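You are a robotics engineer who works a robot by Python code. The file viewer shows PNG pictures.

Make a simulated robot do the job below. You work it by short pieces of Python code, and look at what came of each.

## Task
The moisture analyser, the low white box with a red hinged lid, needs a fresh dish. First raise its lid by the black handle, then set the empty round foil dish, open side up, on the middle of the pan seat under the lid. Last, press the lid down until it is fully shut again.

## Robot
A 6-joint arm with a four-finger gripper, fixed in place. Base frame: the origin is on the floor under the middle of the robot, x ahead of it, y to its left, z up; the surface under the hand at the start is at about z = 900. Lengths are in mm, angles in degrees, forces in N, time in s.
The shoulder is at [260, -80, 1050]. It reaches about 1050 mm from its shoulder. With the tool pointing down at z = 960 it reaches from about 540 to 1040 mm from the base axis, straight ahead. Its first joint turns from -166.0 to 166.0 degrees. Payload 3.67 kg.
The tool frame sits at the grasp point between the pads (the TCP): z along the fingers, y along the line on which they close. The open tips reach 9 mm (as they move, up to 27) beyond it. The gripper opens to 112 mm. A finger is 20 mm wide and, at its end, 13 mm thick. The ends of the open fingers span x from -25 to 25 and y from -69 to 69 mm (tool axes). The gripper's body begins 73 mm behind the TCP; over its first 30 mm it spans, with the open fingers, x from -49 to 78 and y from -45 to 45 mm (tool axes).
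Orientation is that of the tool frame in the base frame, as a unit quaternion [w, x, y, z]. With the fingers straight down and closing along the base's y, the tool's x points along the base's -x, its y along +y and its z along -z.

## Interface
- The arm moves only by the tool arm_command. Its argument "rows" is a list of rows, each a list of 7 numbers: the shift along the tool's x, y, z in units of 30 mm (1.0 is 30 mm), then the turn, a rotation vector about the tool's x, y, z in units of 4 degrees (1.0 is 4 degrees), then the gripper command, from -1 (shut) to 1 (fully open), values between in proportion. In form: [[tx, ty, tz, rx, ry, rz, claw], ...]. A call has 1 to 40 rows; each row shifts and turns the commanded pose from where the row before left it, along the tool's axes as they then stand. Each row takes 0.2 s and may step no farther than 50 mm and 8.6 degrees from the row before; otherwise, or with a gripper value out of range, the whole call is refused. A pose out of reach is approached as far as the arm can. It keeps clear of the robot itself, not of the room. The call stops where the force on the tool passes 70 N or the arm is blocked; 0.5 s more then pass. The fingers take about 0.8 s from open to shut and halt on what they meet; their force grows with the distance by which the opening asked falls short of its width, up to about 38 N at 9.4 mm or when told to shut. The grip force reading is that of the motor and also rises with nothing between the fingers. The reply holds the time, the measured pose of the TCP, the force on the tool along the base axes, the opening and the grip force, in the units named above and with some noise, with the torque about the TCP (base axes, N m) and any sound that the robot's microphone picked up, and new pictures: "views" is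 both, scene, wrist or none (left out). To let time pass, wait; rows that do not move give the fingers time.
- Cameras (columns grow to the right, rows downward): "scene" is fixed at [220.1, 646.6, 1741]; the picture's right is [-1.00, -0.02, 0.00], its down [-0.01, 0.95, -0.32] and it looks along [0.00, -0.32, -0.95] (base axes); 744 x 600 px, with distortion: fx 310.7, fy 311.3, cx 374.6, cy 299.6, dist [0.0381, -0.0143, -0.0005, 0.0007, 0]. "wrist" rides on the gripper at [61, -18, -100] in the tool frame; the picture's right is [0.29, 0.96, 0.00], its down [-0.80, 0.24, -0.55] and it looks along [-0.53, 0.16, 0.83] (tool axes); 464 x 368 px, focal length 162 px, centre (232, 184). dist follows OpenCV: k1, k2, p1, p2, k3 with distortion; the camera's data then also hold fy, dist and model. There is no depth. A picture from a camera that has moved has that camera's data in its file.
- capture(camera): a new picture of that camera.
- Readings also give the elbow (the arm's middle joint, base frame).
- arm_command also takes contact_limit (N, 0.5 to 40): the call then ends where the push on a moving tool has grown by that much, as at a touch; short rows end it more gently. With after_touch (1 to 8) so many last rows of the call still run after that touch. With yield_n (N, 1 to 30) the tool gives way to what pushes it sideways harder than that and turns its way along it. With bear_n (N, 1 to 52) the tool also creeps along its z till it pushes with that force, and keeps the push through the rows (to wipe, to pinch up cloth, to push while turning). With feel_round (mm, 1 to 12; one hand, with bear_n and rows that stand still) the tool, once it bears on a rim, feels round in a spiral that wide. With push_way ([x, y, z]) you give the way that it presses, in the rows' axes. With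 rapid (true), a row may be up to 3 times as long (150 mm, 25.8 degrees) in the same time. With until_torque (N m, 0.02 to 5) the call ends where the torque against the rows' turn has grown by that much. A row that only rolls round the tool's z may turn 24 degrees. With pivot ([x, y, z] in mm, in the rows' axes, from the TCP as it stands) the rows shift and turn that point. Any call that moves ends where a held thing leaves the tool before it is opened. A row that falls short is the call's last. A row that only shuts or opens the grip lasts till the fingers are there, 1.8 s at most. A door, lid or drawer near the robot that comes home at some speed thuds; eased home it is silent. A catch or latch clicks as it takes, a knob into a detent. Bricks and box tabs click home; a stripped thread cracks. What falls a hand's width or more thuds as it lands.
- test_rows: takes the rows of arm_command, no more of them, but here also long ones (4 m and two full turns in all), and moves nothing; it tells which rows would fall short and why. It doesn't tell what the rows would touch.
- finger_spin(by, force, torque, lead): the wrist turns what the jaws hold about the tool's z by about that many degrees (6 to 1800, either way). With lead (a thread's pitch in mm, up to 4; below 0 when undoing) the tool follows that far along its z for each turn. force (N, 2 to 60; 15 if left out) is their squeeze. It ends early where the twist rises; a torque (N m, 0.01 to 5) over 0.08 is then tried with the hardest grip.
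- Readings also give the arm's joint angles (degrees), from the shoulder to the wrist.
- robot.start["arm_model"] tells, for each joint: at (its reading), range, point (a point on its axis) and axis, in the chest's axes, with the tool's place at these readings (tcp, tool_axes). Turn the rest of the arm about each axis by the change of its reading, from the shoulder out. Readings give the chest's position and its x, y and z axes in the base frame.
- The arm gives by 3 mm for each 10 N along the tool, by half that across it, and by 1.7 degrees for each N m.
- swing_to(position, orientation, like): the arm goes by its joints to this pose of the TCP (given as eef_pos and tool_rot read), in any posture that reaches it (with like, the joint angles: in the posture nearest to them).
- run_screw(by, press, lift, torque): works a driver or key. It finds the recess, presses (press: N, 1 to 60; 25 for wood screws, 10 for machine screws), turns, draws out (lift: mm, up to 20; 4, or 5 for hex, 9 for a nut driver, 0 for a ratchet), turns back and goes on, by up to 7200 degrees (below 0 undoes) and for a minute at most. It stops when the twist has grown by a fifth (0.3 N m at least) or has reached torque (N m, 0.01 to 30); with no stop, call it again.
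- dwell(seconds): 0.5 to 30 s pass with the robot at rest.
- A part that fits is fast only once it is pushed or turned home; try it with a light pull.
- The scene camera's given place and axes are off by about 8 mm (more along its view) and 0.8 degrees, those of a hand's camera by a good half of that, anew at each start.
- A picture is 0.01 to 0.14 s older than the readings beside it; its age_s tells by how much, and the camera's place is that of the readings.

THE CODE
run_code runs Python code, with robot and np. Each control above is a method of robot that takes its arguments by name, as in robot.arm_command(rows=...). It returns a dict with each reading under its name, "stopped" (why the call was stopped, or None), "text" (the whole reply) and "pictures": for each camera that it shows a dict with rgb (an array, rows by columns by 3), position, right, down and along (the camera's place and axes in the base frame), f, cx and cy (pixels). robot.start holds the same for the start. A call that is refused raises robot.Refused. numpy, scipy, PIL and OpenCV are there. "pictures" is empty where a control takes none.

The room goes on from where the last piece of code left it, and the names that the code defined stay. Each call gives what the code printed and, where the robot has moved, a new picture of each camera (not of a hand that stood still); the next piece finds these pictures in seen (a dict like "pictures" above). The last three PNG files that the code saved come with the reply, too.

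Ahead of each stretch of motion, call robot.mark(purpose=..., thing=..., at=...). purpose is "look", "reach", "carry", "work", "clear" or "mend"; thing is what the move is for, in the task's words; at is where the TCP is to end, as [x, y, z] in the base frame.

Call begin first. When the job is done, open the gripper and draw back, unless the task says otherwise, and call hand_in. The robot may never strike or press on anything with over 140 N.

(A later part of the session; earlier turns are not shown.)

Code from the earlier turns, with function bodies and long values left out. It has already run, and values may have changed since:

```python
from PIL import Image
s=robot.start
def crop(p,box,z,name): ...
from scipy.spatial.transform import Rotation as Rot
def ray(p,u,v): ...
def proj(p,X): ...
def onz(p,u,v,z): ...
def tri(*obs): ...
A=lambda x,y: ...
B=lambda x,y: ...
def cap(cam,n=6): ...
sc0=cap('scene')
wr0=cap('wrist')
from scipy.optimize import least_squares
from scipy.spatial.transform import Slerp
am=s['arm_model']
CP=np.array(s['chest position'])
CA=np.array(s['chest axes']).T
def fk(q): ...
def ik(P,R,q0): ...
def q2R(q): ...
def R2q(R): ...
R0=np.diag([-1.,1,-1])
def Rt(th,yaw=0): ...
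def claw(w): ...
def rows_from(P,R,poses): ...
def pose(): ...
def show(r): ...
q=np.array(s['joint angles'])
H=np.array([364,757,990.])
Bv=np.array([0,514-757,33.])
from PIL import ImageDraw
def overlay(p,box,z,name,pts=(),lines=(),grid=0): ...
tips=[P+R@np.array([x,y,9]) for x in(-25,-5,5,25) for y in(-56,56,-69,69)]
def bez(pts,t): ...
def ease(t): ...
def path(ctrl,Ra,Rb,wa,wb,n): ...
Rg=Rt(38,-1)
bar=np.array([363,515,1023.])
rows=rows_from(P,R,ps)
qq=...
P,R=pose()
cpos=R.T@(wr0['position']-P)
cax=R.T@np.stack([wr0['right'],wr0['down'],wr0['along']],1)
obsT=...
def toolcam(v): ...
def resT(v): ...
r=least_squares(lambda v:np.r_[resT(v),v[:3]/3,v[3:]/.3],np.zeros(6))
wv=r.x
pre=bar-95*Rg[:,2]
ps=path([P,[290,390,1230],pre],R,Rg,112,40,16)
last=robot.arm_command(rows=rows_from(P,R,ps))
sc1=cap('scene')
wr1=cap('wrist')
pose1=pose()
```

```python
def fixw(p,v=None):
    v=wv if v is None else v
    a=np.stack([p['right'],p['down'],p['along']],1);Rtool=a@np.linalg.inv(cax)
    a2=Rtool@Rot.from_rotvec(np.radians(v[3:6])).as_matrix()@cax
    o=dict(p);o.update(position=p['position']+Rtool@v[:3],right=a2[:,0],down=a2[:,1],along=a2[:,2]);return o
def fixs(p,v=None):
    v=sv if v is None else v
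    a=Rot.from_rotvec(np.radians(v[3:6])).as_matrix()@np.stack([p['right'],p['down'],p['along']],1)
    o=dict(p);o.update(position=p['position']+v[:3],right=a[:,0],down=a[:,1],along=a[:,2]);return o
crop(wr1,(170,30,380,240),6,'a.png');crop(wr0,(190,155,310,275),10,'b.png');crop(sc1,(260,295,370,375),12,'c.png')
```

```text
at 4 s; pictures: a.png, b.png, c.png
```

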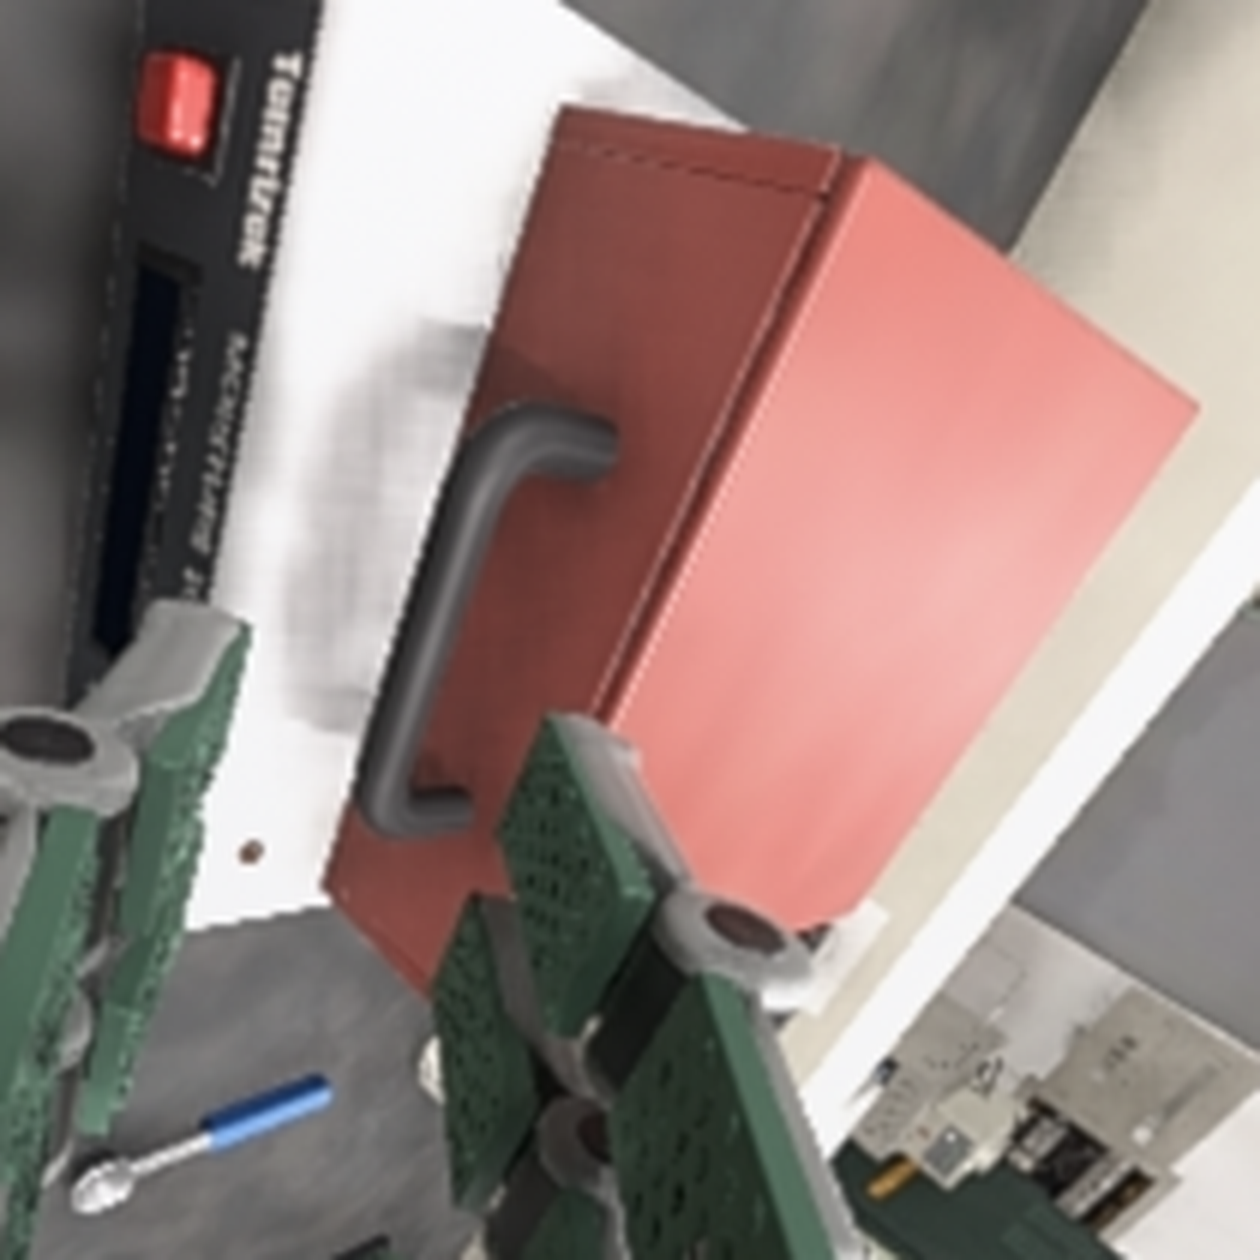

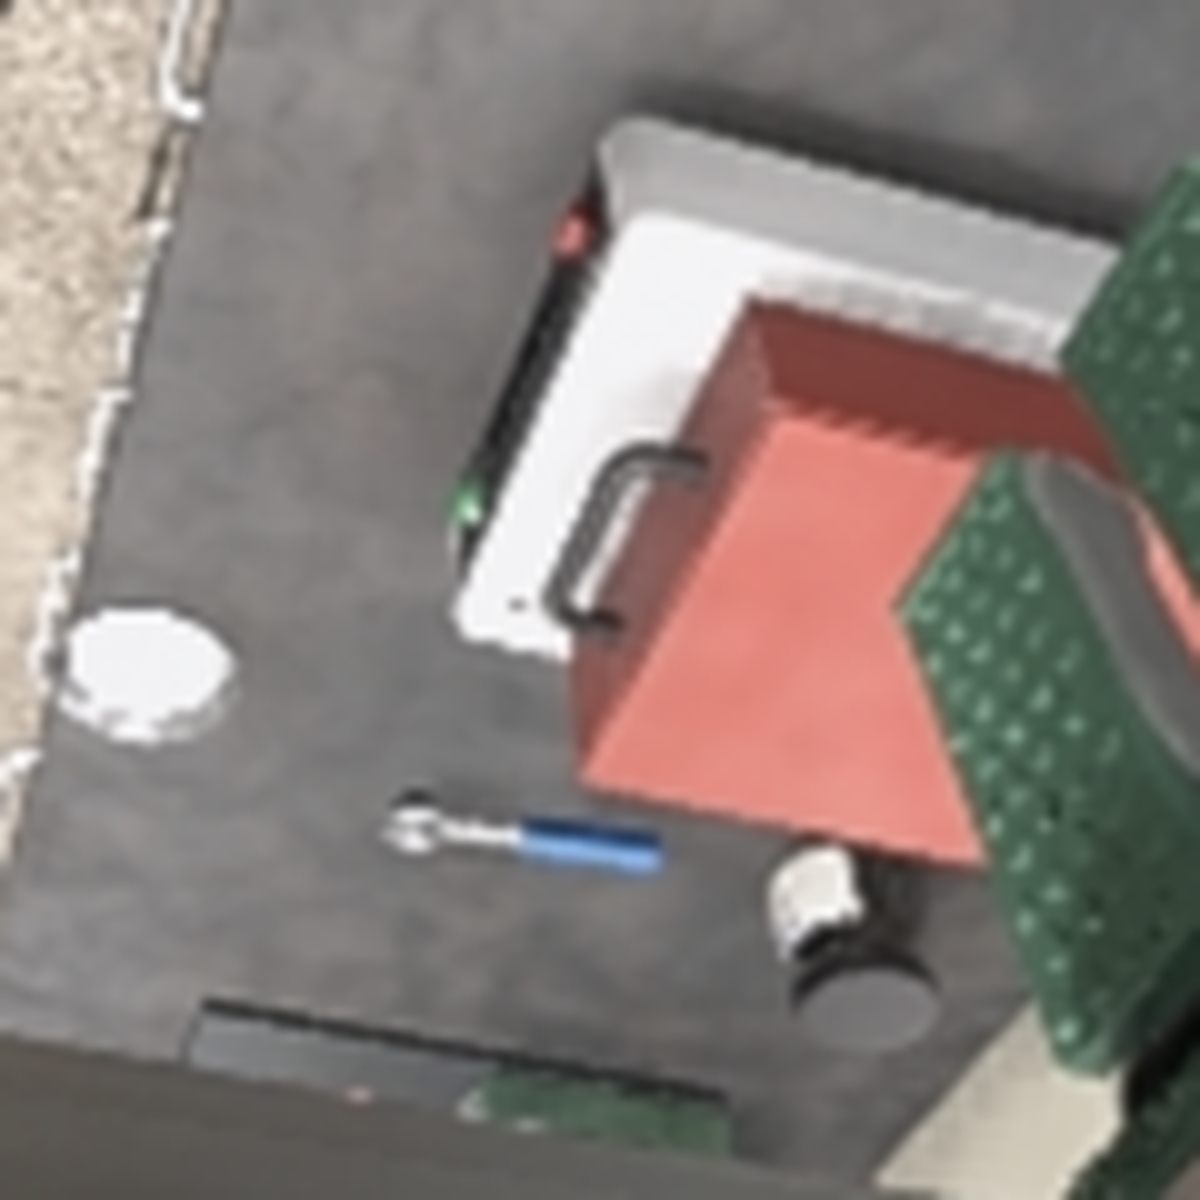

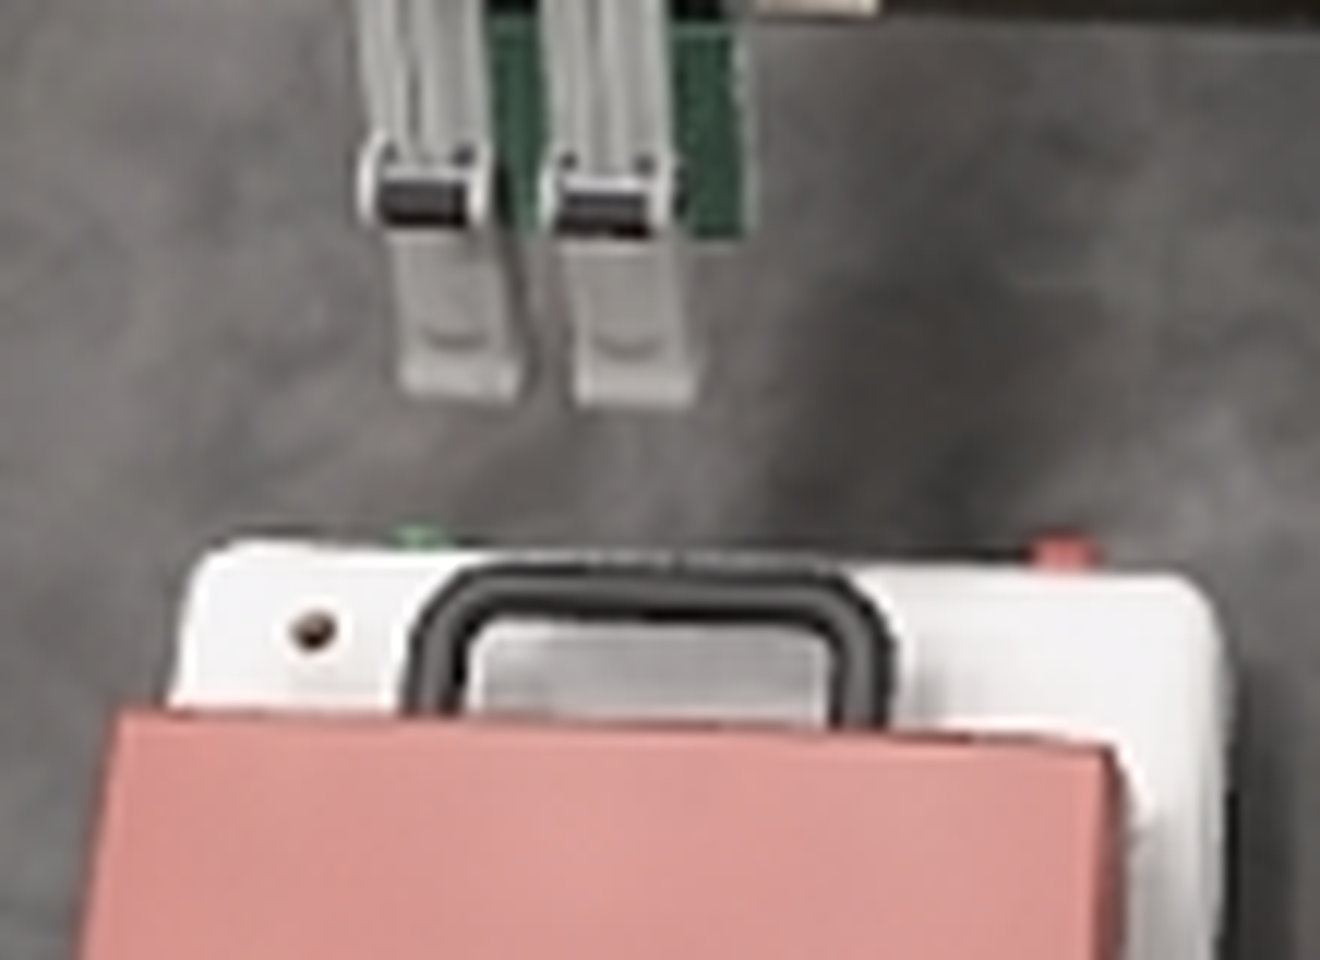

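```python
W1=lambda x,y:('w',wr1,np.array([170+x/6-.5,30+y/6-.5]))
W0=lambda x,y:('w',wr0,np.array([190+x/10-.5,155+y/10-.5]))
S1=lambda x,y:('s',sc1,np.array([260+x/12-.5,295+y/12-.5]))
SA=lambda x,y:('s',sc0,np.array([200+x/5-.5,270+y/5-.5]))
SC=lambda x,y:('s',sc0,np.array([x/2-.5,270+y/2-.5]))
SG=lambda x,y:('s',sc0,np.array([420+x/4-.5,60+y/4-.5]))
par0=dict(wv=wv,sv=np.zeros(6),org=[362,545],yaw=[-1],W=[90],L=[210],zb=[985],zt=[1053],hs=[32],hz=[1023],hw=[41],tip=[26],lamp=[436,519,983],red=[288,492,943],sp=[673,678,905],sj=[670,600,905])
def LM(m,x,y,z): 
    v=Rot.from_euler('z',m['yaw'][0],degrees=True).apply([x,y,0]);return np.array([m['org'][0]+v[0],m['org'][1]+v[1],z])
pose0=(np.array(s['eef_pos']),q2R(s['tool_rot']))
def TP(ps,x,y,z): return ps[0]+ps[1]@np.array([x,y,z])
OBS=[(lambda m:LM(m,-m['W'][0],0,m['zt'][0]),[W1(868,156),W0(780,402),S1(1110,745)]),
(lambda m:LM(m,m['W'][0],0,m['zt'][0]),[W0(578,783),S1(118,708)]),
(lambda m:LM(m,-m['W'][0],0,m['zb'][0]),[W1(561,103),W0(750,297)]),
(lambda m:LM(m,m['W'][0],0,m['zb'][0]),[W1(321,887)]),
(lambda m:LM(m,-m['W'][0],m['L'][0],m['zt'][0]),[W1(1202,406),SA(731,977)]),
(lambda m:LM(m,m['W'][0],m['L'][0],m['zt'][0]),[SA(270,964)]),
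(lambda m:LM(m,-m['hw'][0],0,m['hz'][0]),[W1(598,450),W0(700,463)]),
(lambda m:LM(m,m['hw'][0],0,m['hz'][0]),[W1(456,806),W0(615,622)]),
(lambda m:m['lamp'],[W1(251,852),W0(518,604),S1(314,630)]),
(lambda m:m['sp'],[W1(330,1087),W0(662,855),SC(384,290)]),
(lambda m:m['sj'],[W1(208,1134),W0(522,838),SC(391.5,229)]),
(lambda m:TP(pose1,24.7,19.75,m['tip'][0]),[W1(550,714),S1(695,406)]),
(lambda m:TP(pose1,-24.7,19.75,m['tip'][0]),[S1(403,398)]),
(lambda m:TP(pose1,5.3,19.75,m['tip'][0]),[W1(497,828)]),
(lambda m:TP(pose1,-5.3,19.75,m['tip'][0]),[W1(472,896)]),
(lambda m:TP(pose1,24.7,-19.75,m['tip'][0]),[W1(252,624),S1(748,238)]),
(lambda m:TP(pose0,-24.7,57,9),[SG(190,776)]),
(lambda m:TP(pose0,24.7,57,9),[SG(342,781)]),
]
LINES=[(lambda m:(LM(m,-30,-m['hs'][0],m['hz'][0]),LM(m,30,-m['hs'][0],m['hz'][0])),[W1(466,520),W1(437,600),W1(400,710),W0(588,530),S1(560,589),S1(760,595)]),
(lambda m:(LM(m,m['hw'][0],-20,m['hz'][0]),LM(m,m['hw'][0],0,m['hz'][0])),[S1(436,695)]),
(lambda m:(LM(m,-m['hw'][0],-20,m['hz'][0]),LM(m,-m['hw'][0],0,m['hz'][0])),[S1(862,705)])]
def bundle(par0,OBS,LINES,extra=None,verbose=True):
    keys=list(par0);sz=np.cumsum([0]+[len(par0[k]) for k in keys])
    un=lambda x:{k:x[sz[i]:sz[i+1]] for i,k in enumerate(keys)}
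    def f(x):
        m=un(x);C={}
        def cam(k,p):
            if id(p) not in C: C[id(p)]=fixw(p,m['wv']) if k=='w' else fixs(p,m['sv'])
            return C[id(p)]
        out=[]
        for g,ob in OBS:
            for k,p,uv in ob: out.append((proj(cam(k,p),g(m))[0]-uv)/.5)
        for g,ob in LINES:
            for k,p,uv in ob:
                a,b=proj(cam(k,p),np.array(g(m)));d=(b-a)/np.linalg.norm(b-a);out.append([(d[0]*(uv-a)[1]-d[1]*(uv-a)[0])/.5])
        if extra: out.append(extra(m,cam))
        return np.concatenate(out+[resT(m['wv']),m['wv'][:3]/3,m['wv'][3:]/.3,m['sv'][:3]/6,m['sv'][3:]/.5])
    r=least_squares(f,np.concatenate([np.array(par0[k],float) for k in keys]),loss='soft_l1',f_scale=2)
    sd=un(np.sqrt(np.diag(np.linalg.pinv(r.jac.T@r.jac))));m=un(r.x)
    if verbose:
        for k in keys: print(k,m[k].round(2),'+-',sd[k].round(2))
        print((r.fun*.5).round(1))
    return m
par0.pop('red')
M=bundle(par0,OBS,LINES);wv=M['wv'];sv=M['sv']
print('bar',LM(M,0,-M['hs'][0],M['hz'][0]))
```

```text
wv [ 4.42  2.15  2.33  0.13 -0.79  0.06] +- [0.29 0.32 0.32 0.12 0.12 0.1 ]
sv [ -3.75 -26.03  -0.07   1.72   0.6    0.97] +- [3.71 4.2  2.02 0.38 0.32 0.22]
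org [350.29 543.82] +- [0.49 0.91]
yaw [-0.3] +- [0.19]
W [87.68] +- [0.53]
L [207.33] +- [1.06]
zb [999.91] +- [1.09]
zt [1064.05] +- [0.74]
hs [28.01] +- [0.64]
hz [1036.33] +- [0.88]
hw [39.21] +- [0.44]
tip [25.59] +- [0.64]
lamp [423.72 518.66 997.61] +- [1.33 1.31 1.82]
sp [658.18 679.44 910.73] +- [3.   2.32 2.92]
sj [665.92 606.75 908.25] +- [3.08 2.03 2.95]
[ 0.3 -0.5 -0.4  1.2 -0.8  0.3  0.1 -0.7  0.2  0.3  0.1 -0.4 -0.8 -0.1
 -0.3  0.4 -0.1 -0.  -0.9  0.3  0.8 -0.2 -0.3 -0.2  0.2  0.8  0.4  0.5
  0.4  0.8 -0.   0.1  0.1 -0.1  0.1  0.  -0.   0.4 -0.2 -0.2  0.2  0.2
  0.   0.3  0.2 -0.6 -0.  -0.  -0.5 -0.7  0.5 -1.5  1.5 -1.9 -0.4  1.
 -0.4 -0.3  0.5 -0.1 -0.8  1.   1.4 -0.2 -0.7 -0.3 -0.6 -0.1  0.1 -0.2
  0.4  0.5 -0.2 -0.7  0.6  0.1  0.1 -0.5  0.5 -0.1  0.   0.5  0.1 -0.2
 -0.   0.2 -0.6  0.1  0.2  0.5  0.7  0.4  0.4  0.2 -1.3  0.1 -0.3 -2.2
 -0.   1.7  0.6  1. ]
bar [ 350.147979    515.81002465 1036.32776776]
at 4 s; pictures: none, as the robot has not moved
```

```python
_fixw=fixw
def fixw(p,v=None):
    o=_fixw(p,v);o['cx']=231.5;o['cy']=183.5;return o
_tc=toolcam
def toolcam(v):
    o=_tc(v);o['cx']=231.5;o['cy']=183.5;return o
OBS=OBS[:11]+[(lambda m:TP(pose1,24.7,19.75,m['tip'][0]),[W1(550,714)]),
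(lambda m:TP(pose1,5.3,19.75,m['tip'][0]),[W1(497,828)]),
(lambda m:TP(pose1,-5.3,19.75,m['tip'][0]),[W1(472,896)]),
(lambda m:TP(pose1,24.7,-19.75,m['tip'][0]),[W1(252,624),S1(748,238)]),
(lambda m:TP(pose1,24.7,19.75+m['ty'][0],m['tip'][0]-1),[S1(695,406)]),
(lambda m:TP(pose1,-24.7,19.75+m['ty'][0],m['tip'][0]-1),[S1(403,398)]),
(lambda m:TP(pose0,-24.7,56+m['ty'][1],8),[SG(190,776)]),
(lambda m:TP(pose0,24.7,56+m['ty'][1],8),[SG(342,781)])]
par0['ty']=[4,10]
M=bundle(par0,OBS,LINES);wv=M['wv'];sv=M['sv']
bar=LM(M,0,-M['hs'][0],M['hz'][0]);print('bar',bar)
S=fixs(sc1);W=fixw(wr1)
print('bar dia',np.linalg.norm(onz(S,*S1(660,565)[2],bar[2])-onz(S,*S1(660,622)[2],bar[2])))
print('inner',onz(S,*S1(466,690)[2],bar[2]),onz(S,*S1(829,700)[2],bar[2]))
print('base',[onz(S,*SA(x,y)[2],M['zb'][0]-3).round(1) for x,y in [(385,348),(810,365),(770,1095),(277,1080)]])
crop(sc1,(245,440,370,500),10,'a.png');crop(sc1,(212,282,260,328),20,'b.png')
```

```text
wv [ 4.3   1.88  2.62  0.19 -0.7   0.07] +- [0.29 0.32 0.31 0.13 0.12 0.1 ]
sv [-4.29 -4.18 -3.32  0.23  0.46  0.85] +- [3.37 4.07 2.49 0.34 0.29 0.21]
org [351.03 546.31] +- [0.46 0.91]
yaw [-0.22] +- [0.19]
W [88.54] +- [0.49]
L [208.] +- [1.08]
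zb [997.95] +- [1.07]
zt [1062.76] +- [0.74]
hs [28.16] +- [0.63]
hz [1034.46] +- [0.85]
hw [39.63] +- [0.42]
tip [25.21] +- [0.62]
lamp [425.33 520.51 996.01] +- [1.29 1.29 1.77]
sp [656.53 678.79 913.07] +- [2.69 2.36 2.86]
sj [665.16 606.68 910.14] +- [2.84 2.07 2.93]
ty [14.52 13.04] +- [1.89 2.23]
[ 0.3 -0.1 -0.1  1.  -0.2 -0.5  0.3 -0.7  0.1 -0.2  0.2 -0.  -0.5 -0.5
 -0.2  0.1 -0.5 -0.3 -0.2  0.2 -0.  -0.  -0.4 -0.2  0.5  0.5  0.4  0.2
  0.6  0.6 -0.   0.1  0.  -0.1  0.1  0.   0.   0.4 -0.5 -0.2  0.2  0.3
  0.   0.5 -0.1 -0.5  0.1  0.2 -0.4 -0.6 -0.4  1.1 -0.4 -0.2  0.4 -0.1
 -0.1 -0.7 -0.2  0.2  0.5 -0.1  1.3  0.1 -0.8 -0.1 -0.5  0.   0.2 -0.1
  0.2  0.2 -0.1 -0.3  0.5  0.  -0.  -0.6  0.4 -0.2 -0.2  0.5  0.2 -0.2
  0.1  0.1 -0.6  0.1  0.2  0.5  0.7  0.3  0.4  0.3 -1.2  0.1 -0.4 -0.3
 -0.3  0.2  0.5  0.9]
bar [ 350.92536706  518.15329865 1034.46242457]
bar dia 10.841617673311774
inner [ 384.9995366   537.1132     1034.46242457] [ 317.03197843  536.97946866 1034.46242457]
base [array([450. , 501.9, 995. ]), array([245.6, 504. , 995. ]), array([248.8, 808.2, 995. ]), array([453.1, 807.6, 995. ])]
at 4 s; pictures: a.png, b.png
```

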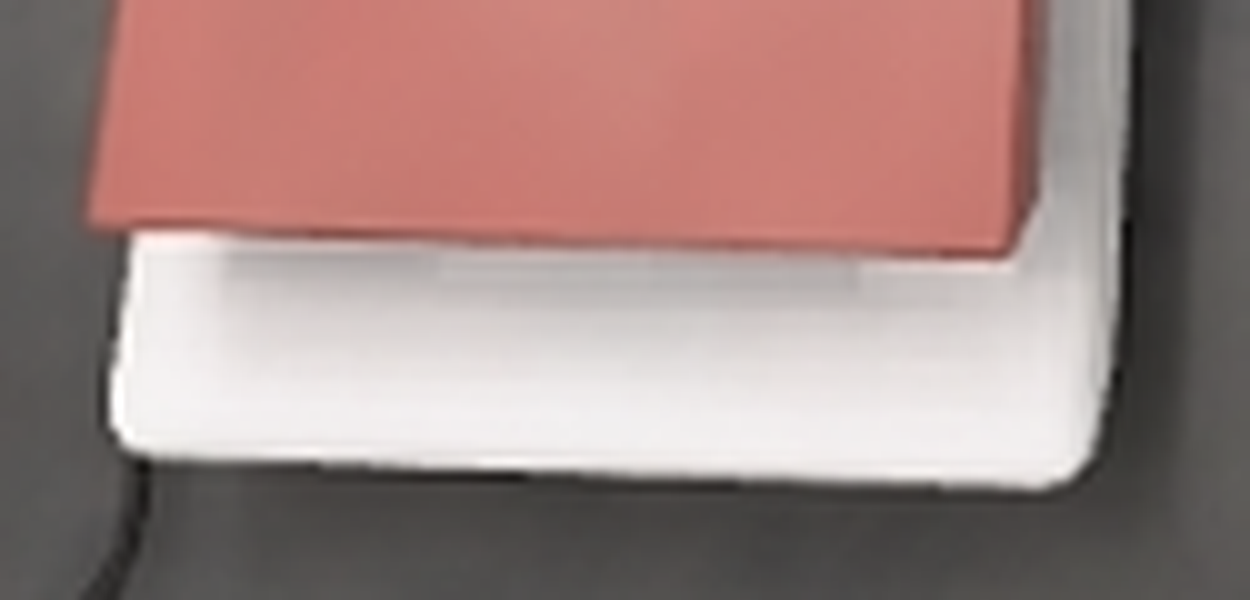

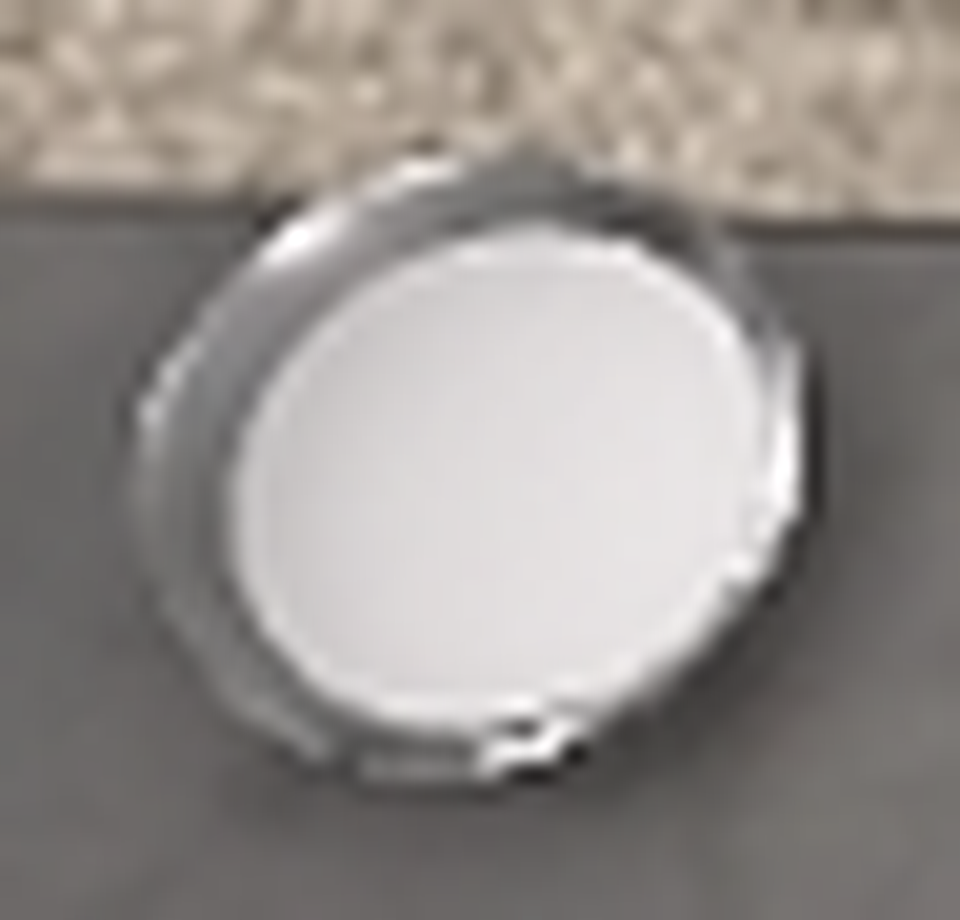

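```python
Rg=Rt(40,-0.2);P,R=pose()
g=bar-17*Rg[:,2]-0.5*Rg[:,1]
robot.mark(purpose='reach',thing='black handle of the lid',at=list((bar-13*Rg[:,2]).round(1)))
ps=path([P,g-40*Rg[:,2],g],R,Rg,24,24,9)
last=robot.arm_command(rows=rows_from(P,R,ps));show(last);print(g)
wr2=cap('wrist');sc2=cap('scene');pose2=pose()
def hand_lines(m,a=0,H=None):
    hw,hs,hz=m['hw'][0],m['hs'][0],m['hz'][0];W_,L_,zb,zt=m['W'][0],m['L'][0],m['zb'][0],m['zt'][0]
    Ls=[[(-hw,0,hz),(-hw,-hs,hz),(hw,-hs,hz),(hw,0,hz)],[(-W_,0,zb),(W_,0,zb),(W_,0,zt),(-W_,0,zt),(-W_,0,zb)],[(-W_,0,zt),(-W_,L_,zt),(W_,L_,zt),(W_,0,zt)],[(-W_,0,zb),(-W_,L_,zb),(W_,L_,zb),(W_,0,zb)]]
    Ls=[np.array([LM(m,*p) for p in L]) for L in Ls]
    if a: Ls=[H+Rot.from_euler('x',-a,degrees=True).apply(L-H) for L in Ls]
    return Ls
overlay(fixw(wr2),(150,60,330,240),6,'a.png',lines=hand_lines(M));overlay(fixs(sc2),(260,295,370,375),10,'b.png',lines=hand_lines(M))
```

```text
time_s: 6.4 | eef_pos: [349.9, 507.0, 1048.1] | tool_rot: [-0.002, 0.003, 0.939, 0.343] | ft_force: [-0.8, 0.3, 0.2] | moment: [0.01, 0.03, 0.03] | width: 23.5 | grip_force: 0.0 | joint angles: [-87.0, 13.1, 0.0, 117.4, 11.6, 9.7, 76.5] | elbow: [266.9, 55.2, 1452.8] | joints allow a turn about the tool's z of: [100.0, -250.0] |  | stopped: None | []
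[ 350.88588636  506.84295597 1047.1637863 ]
at 6 s; pictures: scene, wrist, a.png, b.png
```

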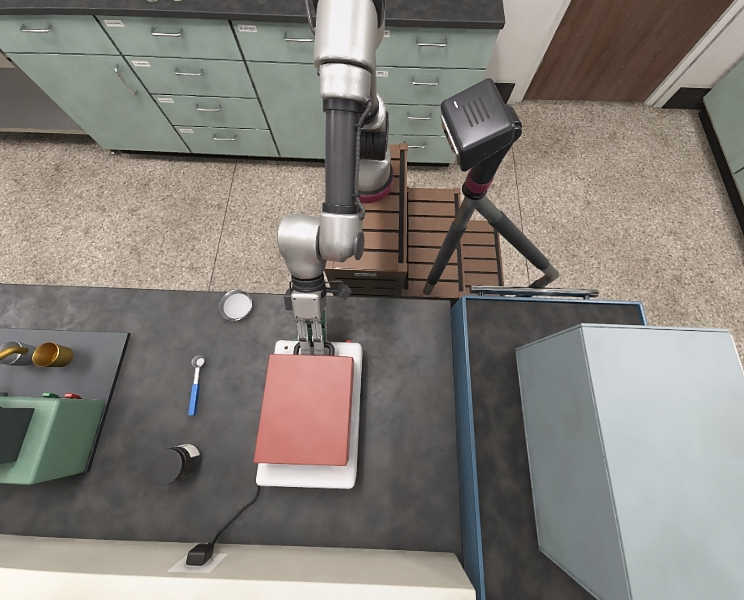

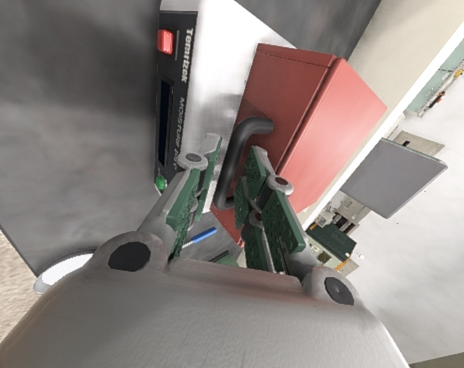

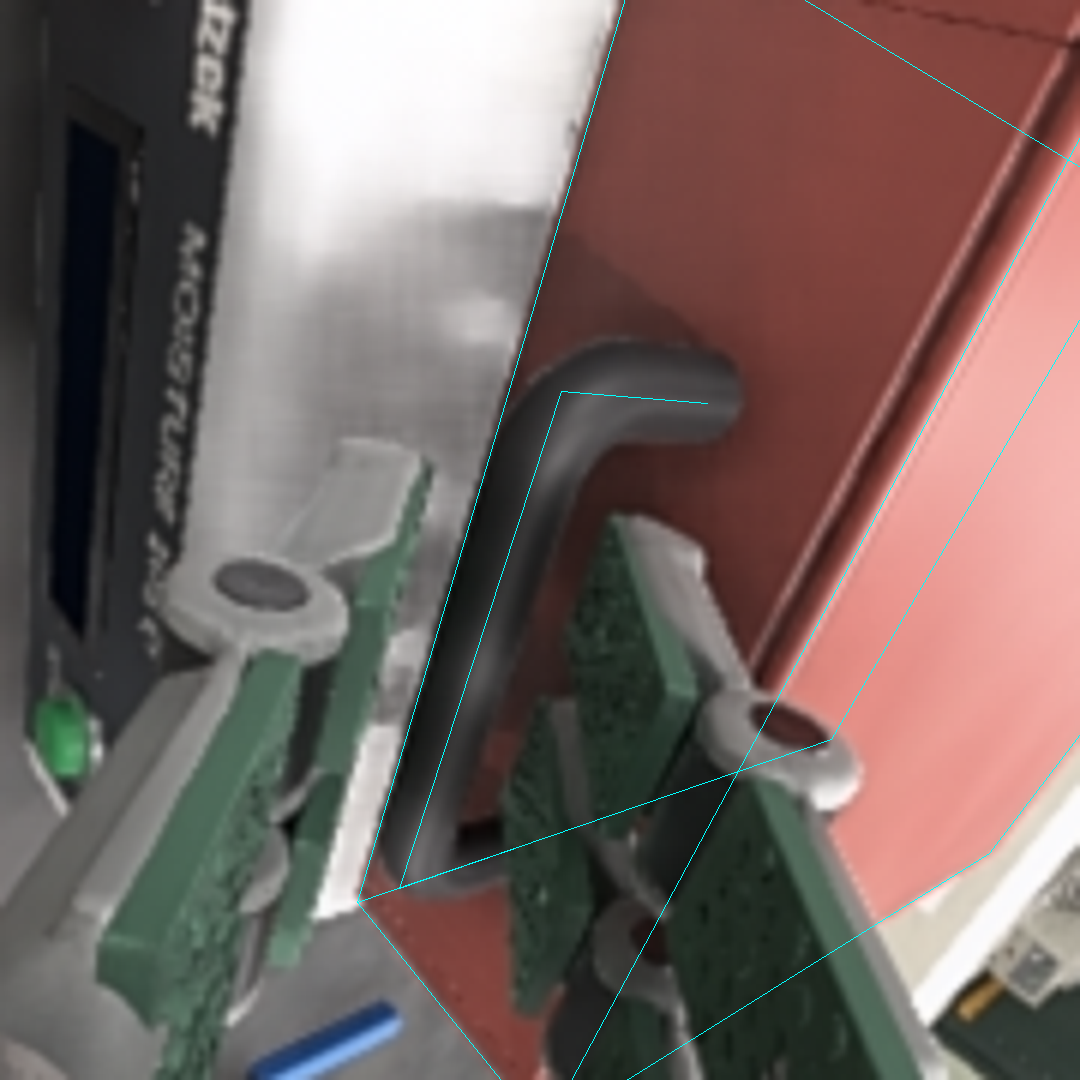

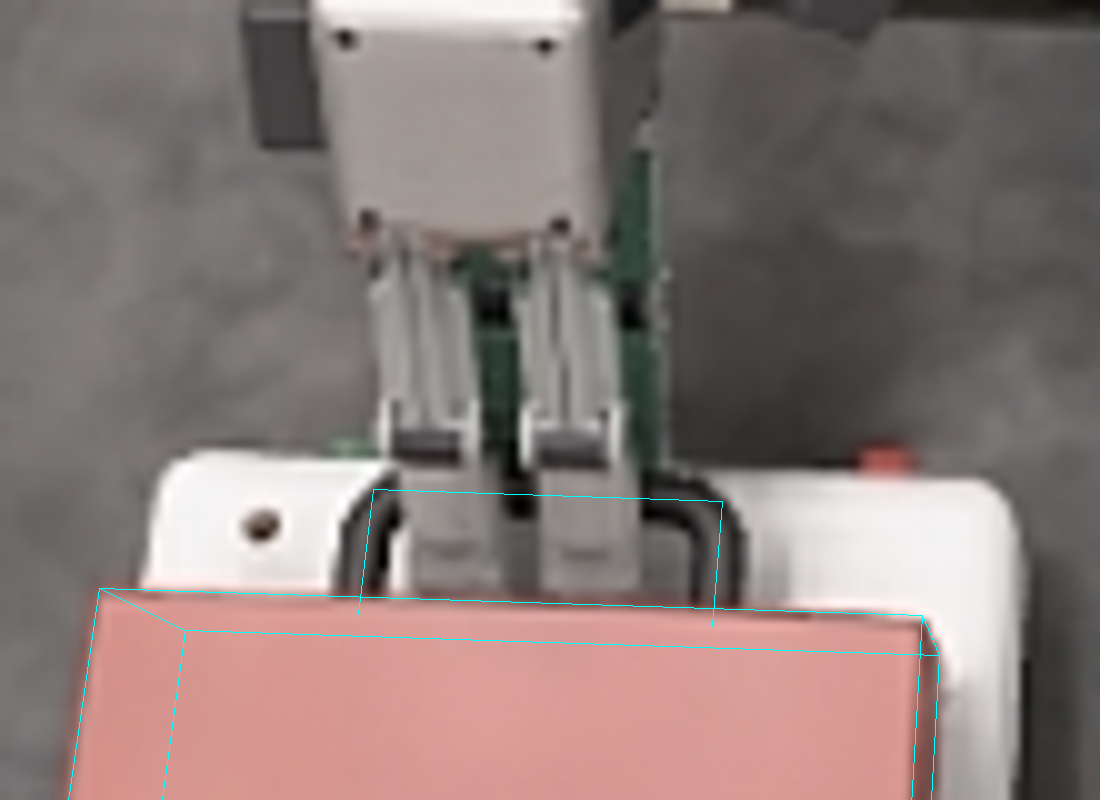

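```python
P,R=pose()
g2=bar-13*Rg[:,2]
Pc=g.copy()
ps=[(g+(g2-g)*u,Rg,5) for u in (.1,.4,.8,1,1)]
last=robot.arm_command(rows=rows_from(Pc,Rg,ps));show(last)
H=LM(M,0,209,999)
def barat(a,H=H): return H+Rot.from_rotvec(-np.radians(a)*np.array([np.cos(np.radians(-.2)),np.sin(np.radians(-.2)),0])).apply(bar-H)
if 7<last['width']<13:
    robot.mark(purpose='work',thing='raise the lid by its black handle',at=list((barat(80)-13*Rt(48)[:,2]).round()))
    ps=[(barat(a)-13*Rg[:,2],Rg,5) for a in (1,2,3,4,5,6,7,8,9,10)]
    last=robot.arm_command(rows=rows_from(g2,Rg,ps),contact_limit=22);show(last);print(ps[-1][0])
    wr3=cap('wrist');sc3=cap('scene');pose3=pose()
    overlay(fixw(wr3),(130,0,464,260),4,'a.png',lines=hand_lines(M,10,H));overlay(fixs(sc3),(230,300,380,500),5,'b.png',lines=hand_lines(M,10,H))
```

```text
time_s: 8.0 | eef_pos: [351.7, 508.2, 1047.1] | tool_rot: [0.003, -0.005, 0.939, 0.344] | ft_force: [-0.1, -6.5, 5.2] | moment: [-0.01, -0.4, 0.28] | width: 12.0 | grip_force: 23.6 | joint angles: [-87.1, 13.3, 0.0, 117.4, 10.5, 9.4, 76.8] | elbow: [265.8, 54.4, 1452.1] | joints allow a turn about the tool's z of: [100.0, -250.0] |  | stopped: None | []
time_s: 10.4 | eef_pos: [352.6, 514.9, 1083.0] | tool_rot: [-0.002, -0.005, 0.942, 0.335] | ft_force: [2.4, -9.7, -1.3] | moment: [-0.35, -0.12, 0.55] | width: 12.0 | grip_force: 23.9 | joint angles: [-87.0, 11.5, 0.0, 113.3, 8.1, 16.2, 79.3] | elbow: [266.3, 43.8, 1457.4] | joints allow a turn about the tool's z of: [90.0, -250.0] |  | stopped: None | []
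[ 350.93027025  519.55795425 1085.063786  ]
at 10 s; pictures: scene, wrist, a.png, b.png
```

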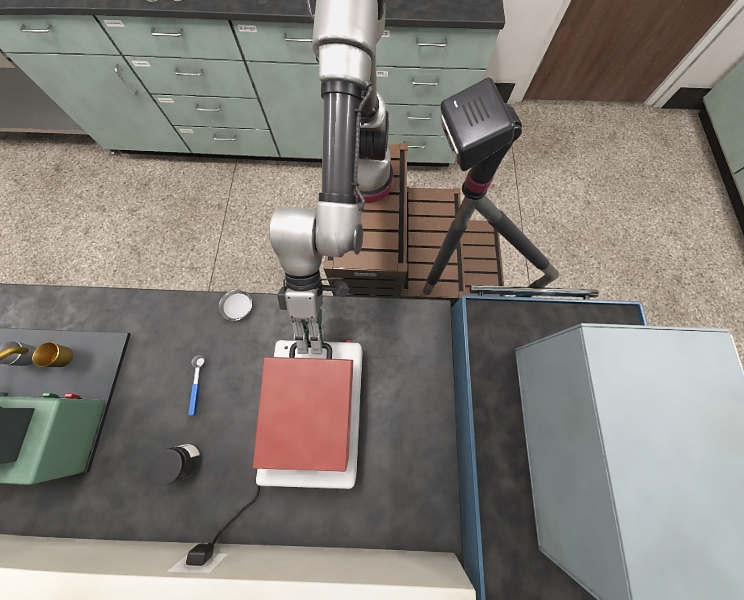

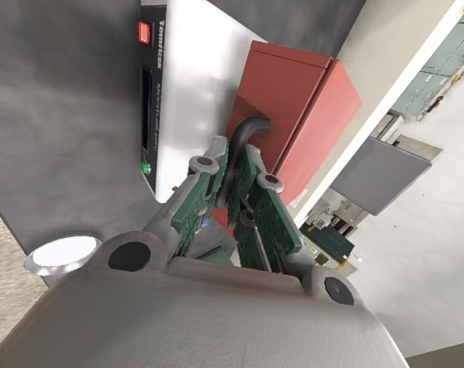

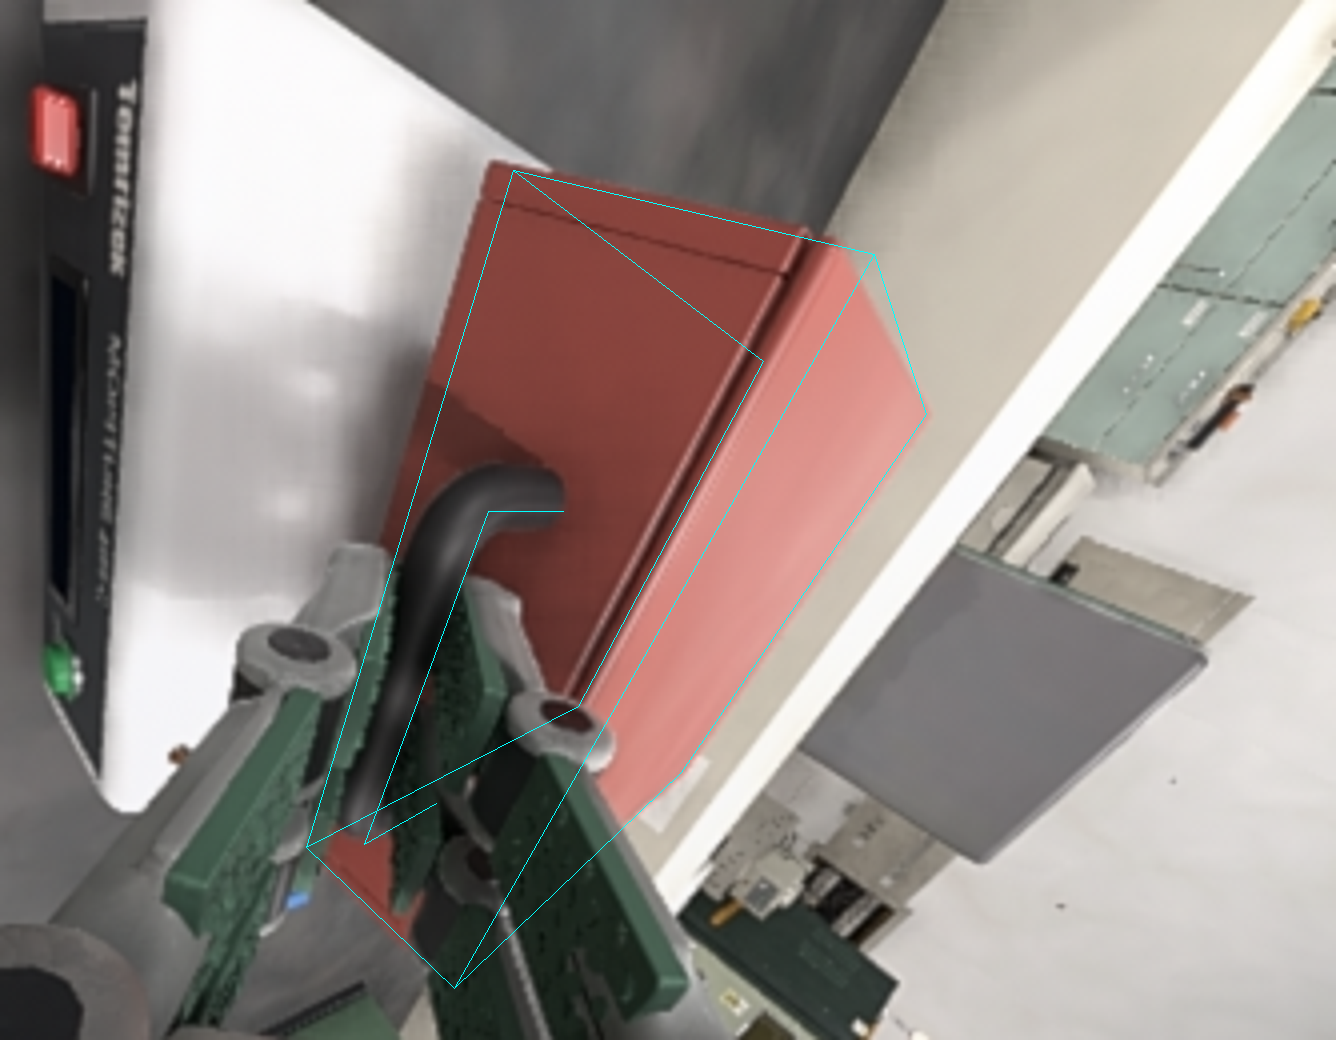

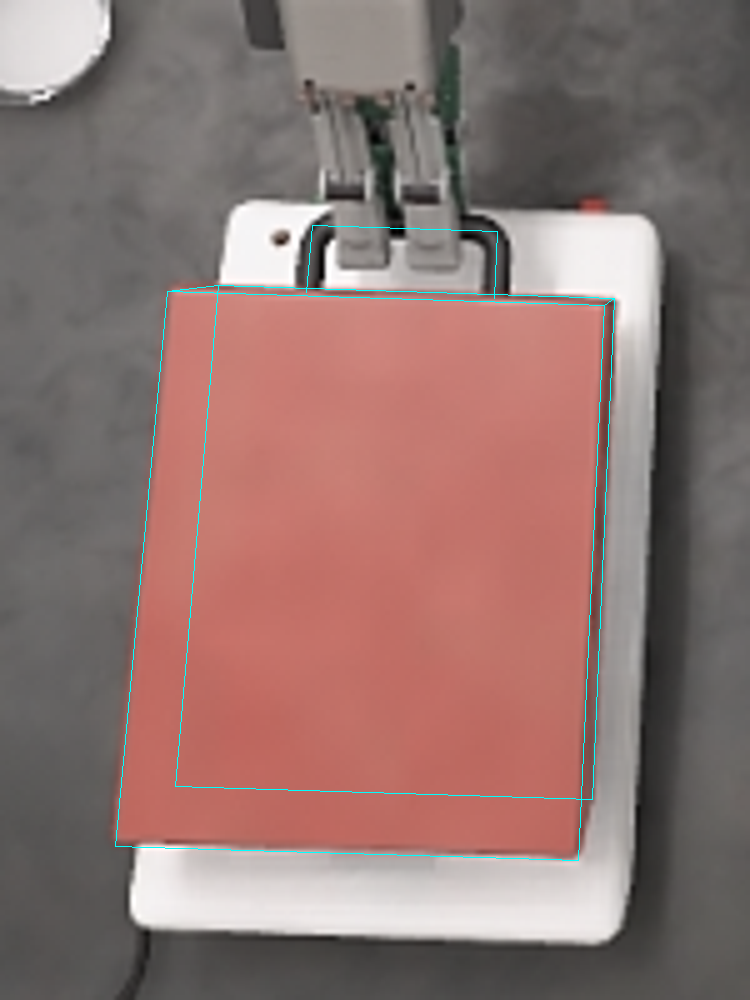

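```python
W3=lambda x,y:(fixw(wr3),np.array([130+x/4-.5,y/4-.5]))
S3=lambda x,y:(fixs(sc3),np.array([230+x/5-.5,300+y/5-.5]))
W_,L_,zb,zt=M['W'][0],M['L'][0],M['zb'][0],M['zt'][0]
ob3=[((-W_,0,zb),W3(489,160)),((-W_,0,zt),W3(836,239)),((-W_,L_,zt),W3(932,412)),((W_,0,zb),W3(303,847)),((-M['hw'][0],0,M['hz'][0]),W3(541,498)),
((W_,0,zt),S3(167,290)),((-W_,0,zt),S3(605,303)),((-W_,L_,zt),S3(580,858)),((W_,L_,zt),S3(114,843))]
def lidpt(X,a,Hh): return Hh+Rot.from_euler('x',-a,degrees=True).apply(LM(M,*X)-Hh)
def f(x): return np.concatenate([proj(c,lidpt(X,x[0],np.array([351,x[1],x[2]])))[0]-uv for X,(c,uv) in ob3])
r=least_squares(f,[9,755,999]);print(r.x,r.fun.round(1),.5*np.sqrt(np.diag(np.linalg.inv(r.jac.T@r.jac))))
b=lidpt((0,-M['hs'][0],M['hz'][0]),r.x[0],np.array([351,*r.x[1:]]));print(b,pose3[1].T@(b-pose3[0]))
print(fk(last['joint angles'])[0])
```

```text
[  8.21085913 766.19824179 999.9704766 ] [ 0.8  1.3  0.4  0.7 -0.4  0.8 -1.7 -2.2 -0.1  0.8  1.1 -1.   0.1 -0.7
 -0.3 -0.5  0.2 -0.4] [0.18090731 4.64183769 2.56386083]
[ 350.92536706  525.62198247 1069.53376967] [ 1.55349212 -0.17508018 17.22384022]
[ 351.05965734  514.81382579 1084.58348955]
at 10 s; pictures: none, as the robot has not moved
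```

```python
Pc,Rc=ps[-1][0],ps[-1][1]
H=np.array([351.5,764,1000.])
def gp(a,d,th,H): 
    R=Rt(th,0.1);return barat(a,H)-d*R[:,2]+np.array([.7,0,0]),R
n=14;ps=[]
for i in range(1,n+1):
    u=.5*ease(i/n)+.5*i/n;p,R=gp(9+39*u,14.5-2*u,40,H);ps.append((p,R,5))
print(Pc,ps[0][0])
last=robot.arm_command(rows=rows_from(Pc,Rc,ps));show(last);Pc,Rc=ps[-1][:2];print(Pc)
wr4=cap('wrist');sc4=cap('scene');pose4=pose()
overlay(fixw(wr4),(60,0,394,290),4,'a.png',lines=hand_lines(M,47.5,H));overlay(fixs(sc4),(210,300,380,520),5,'b.png',lines=hand_lines(M,47.5,H))
```

```text
[ 350.93027025  519.55795425 1085.063786  ] [ 351.6786831   519.5294879  1090.45665422]
time_s: 13.6 | eef_pos: [352.6, 615.9, 1216.0] | tool_rot: [-0.003, -0.001, 0.941, 0.34] | ft_force: [-1.4, -4.9, 0.7] | moment: [-0.17, -0.03, -0.01] | width: 11.6 | grip_force: 23.3 | joint angles: [-87.6, 18.3, 0.0, 83.4, 2.9, 38.6, 85.8] | elbow: [267.3, 91.1, 1440.4] | joints allow a turn about the tool's z of: [80.0, -260.0] |  | stopped: None | []
[ 352.01272925  617.07170376 1215.33550012]
at 14 s; pictures: scene, wrist, a.png, b.png
```

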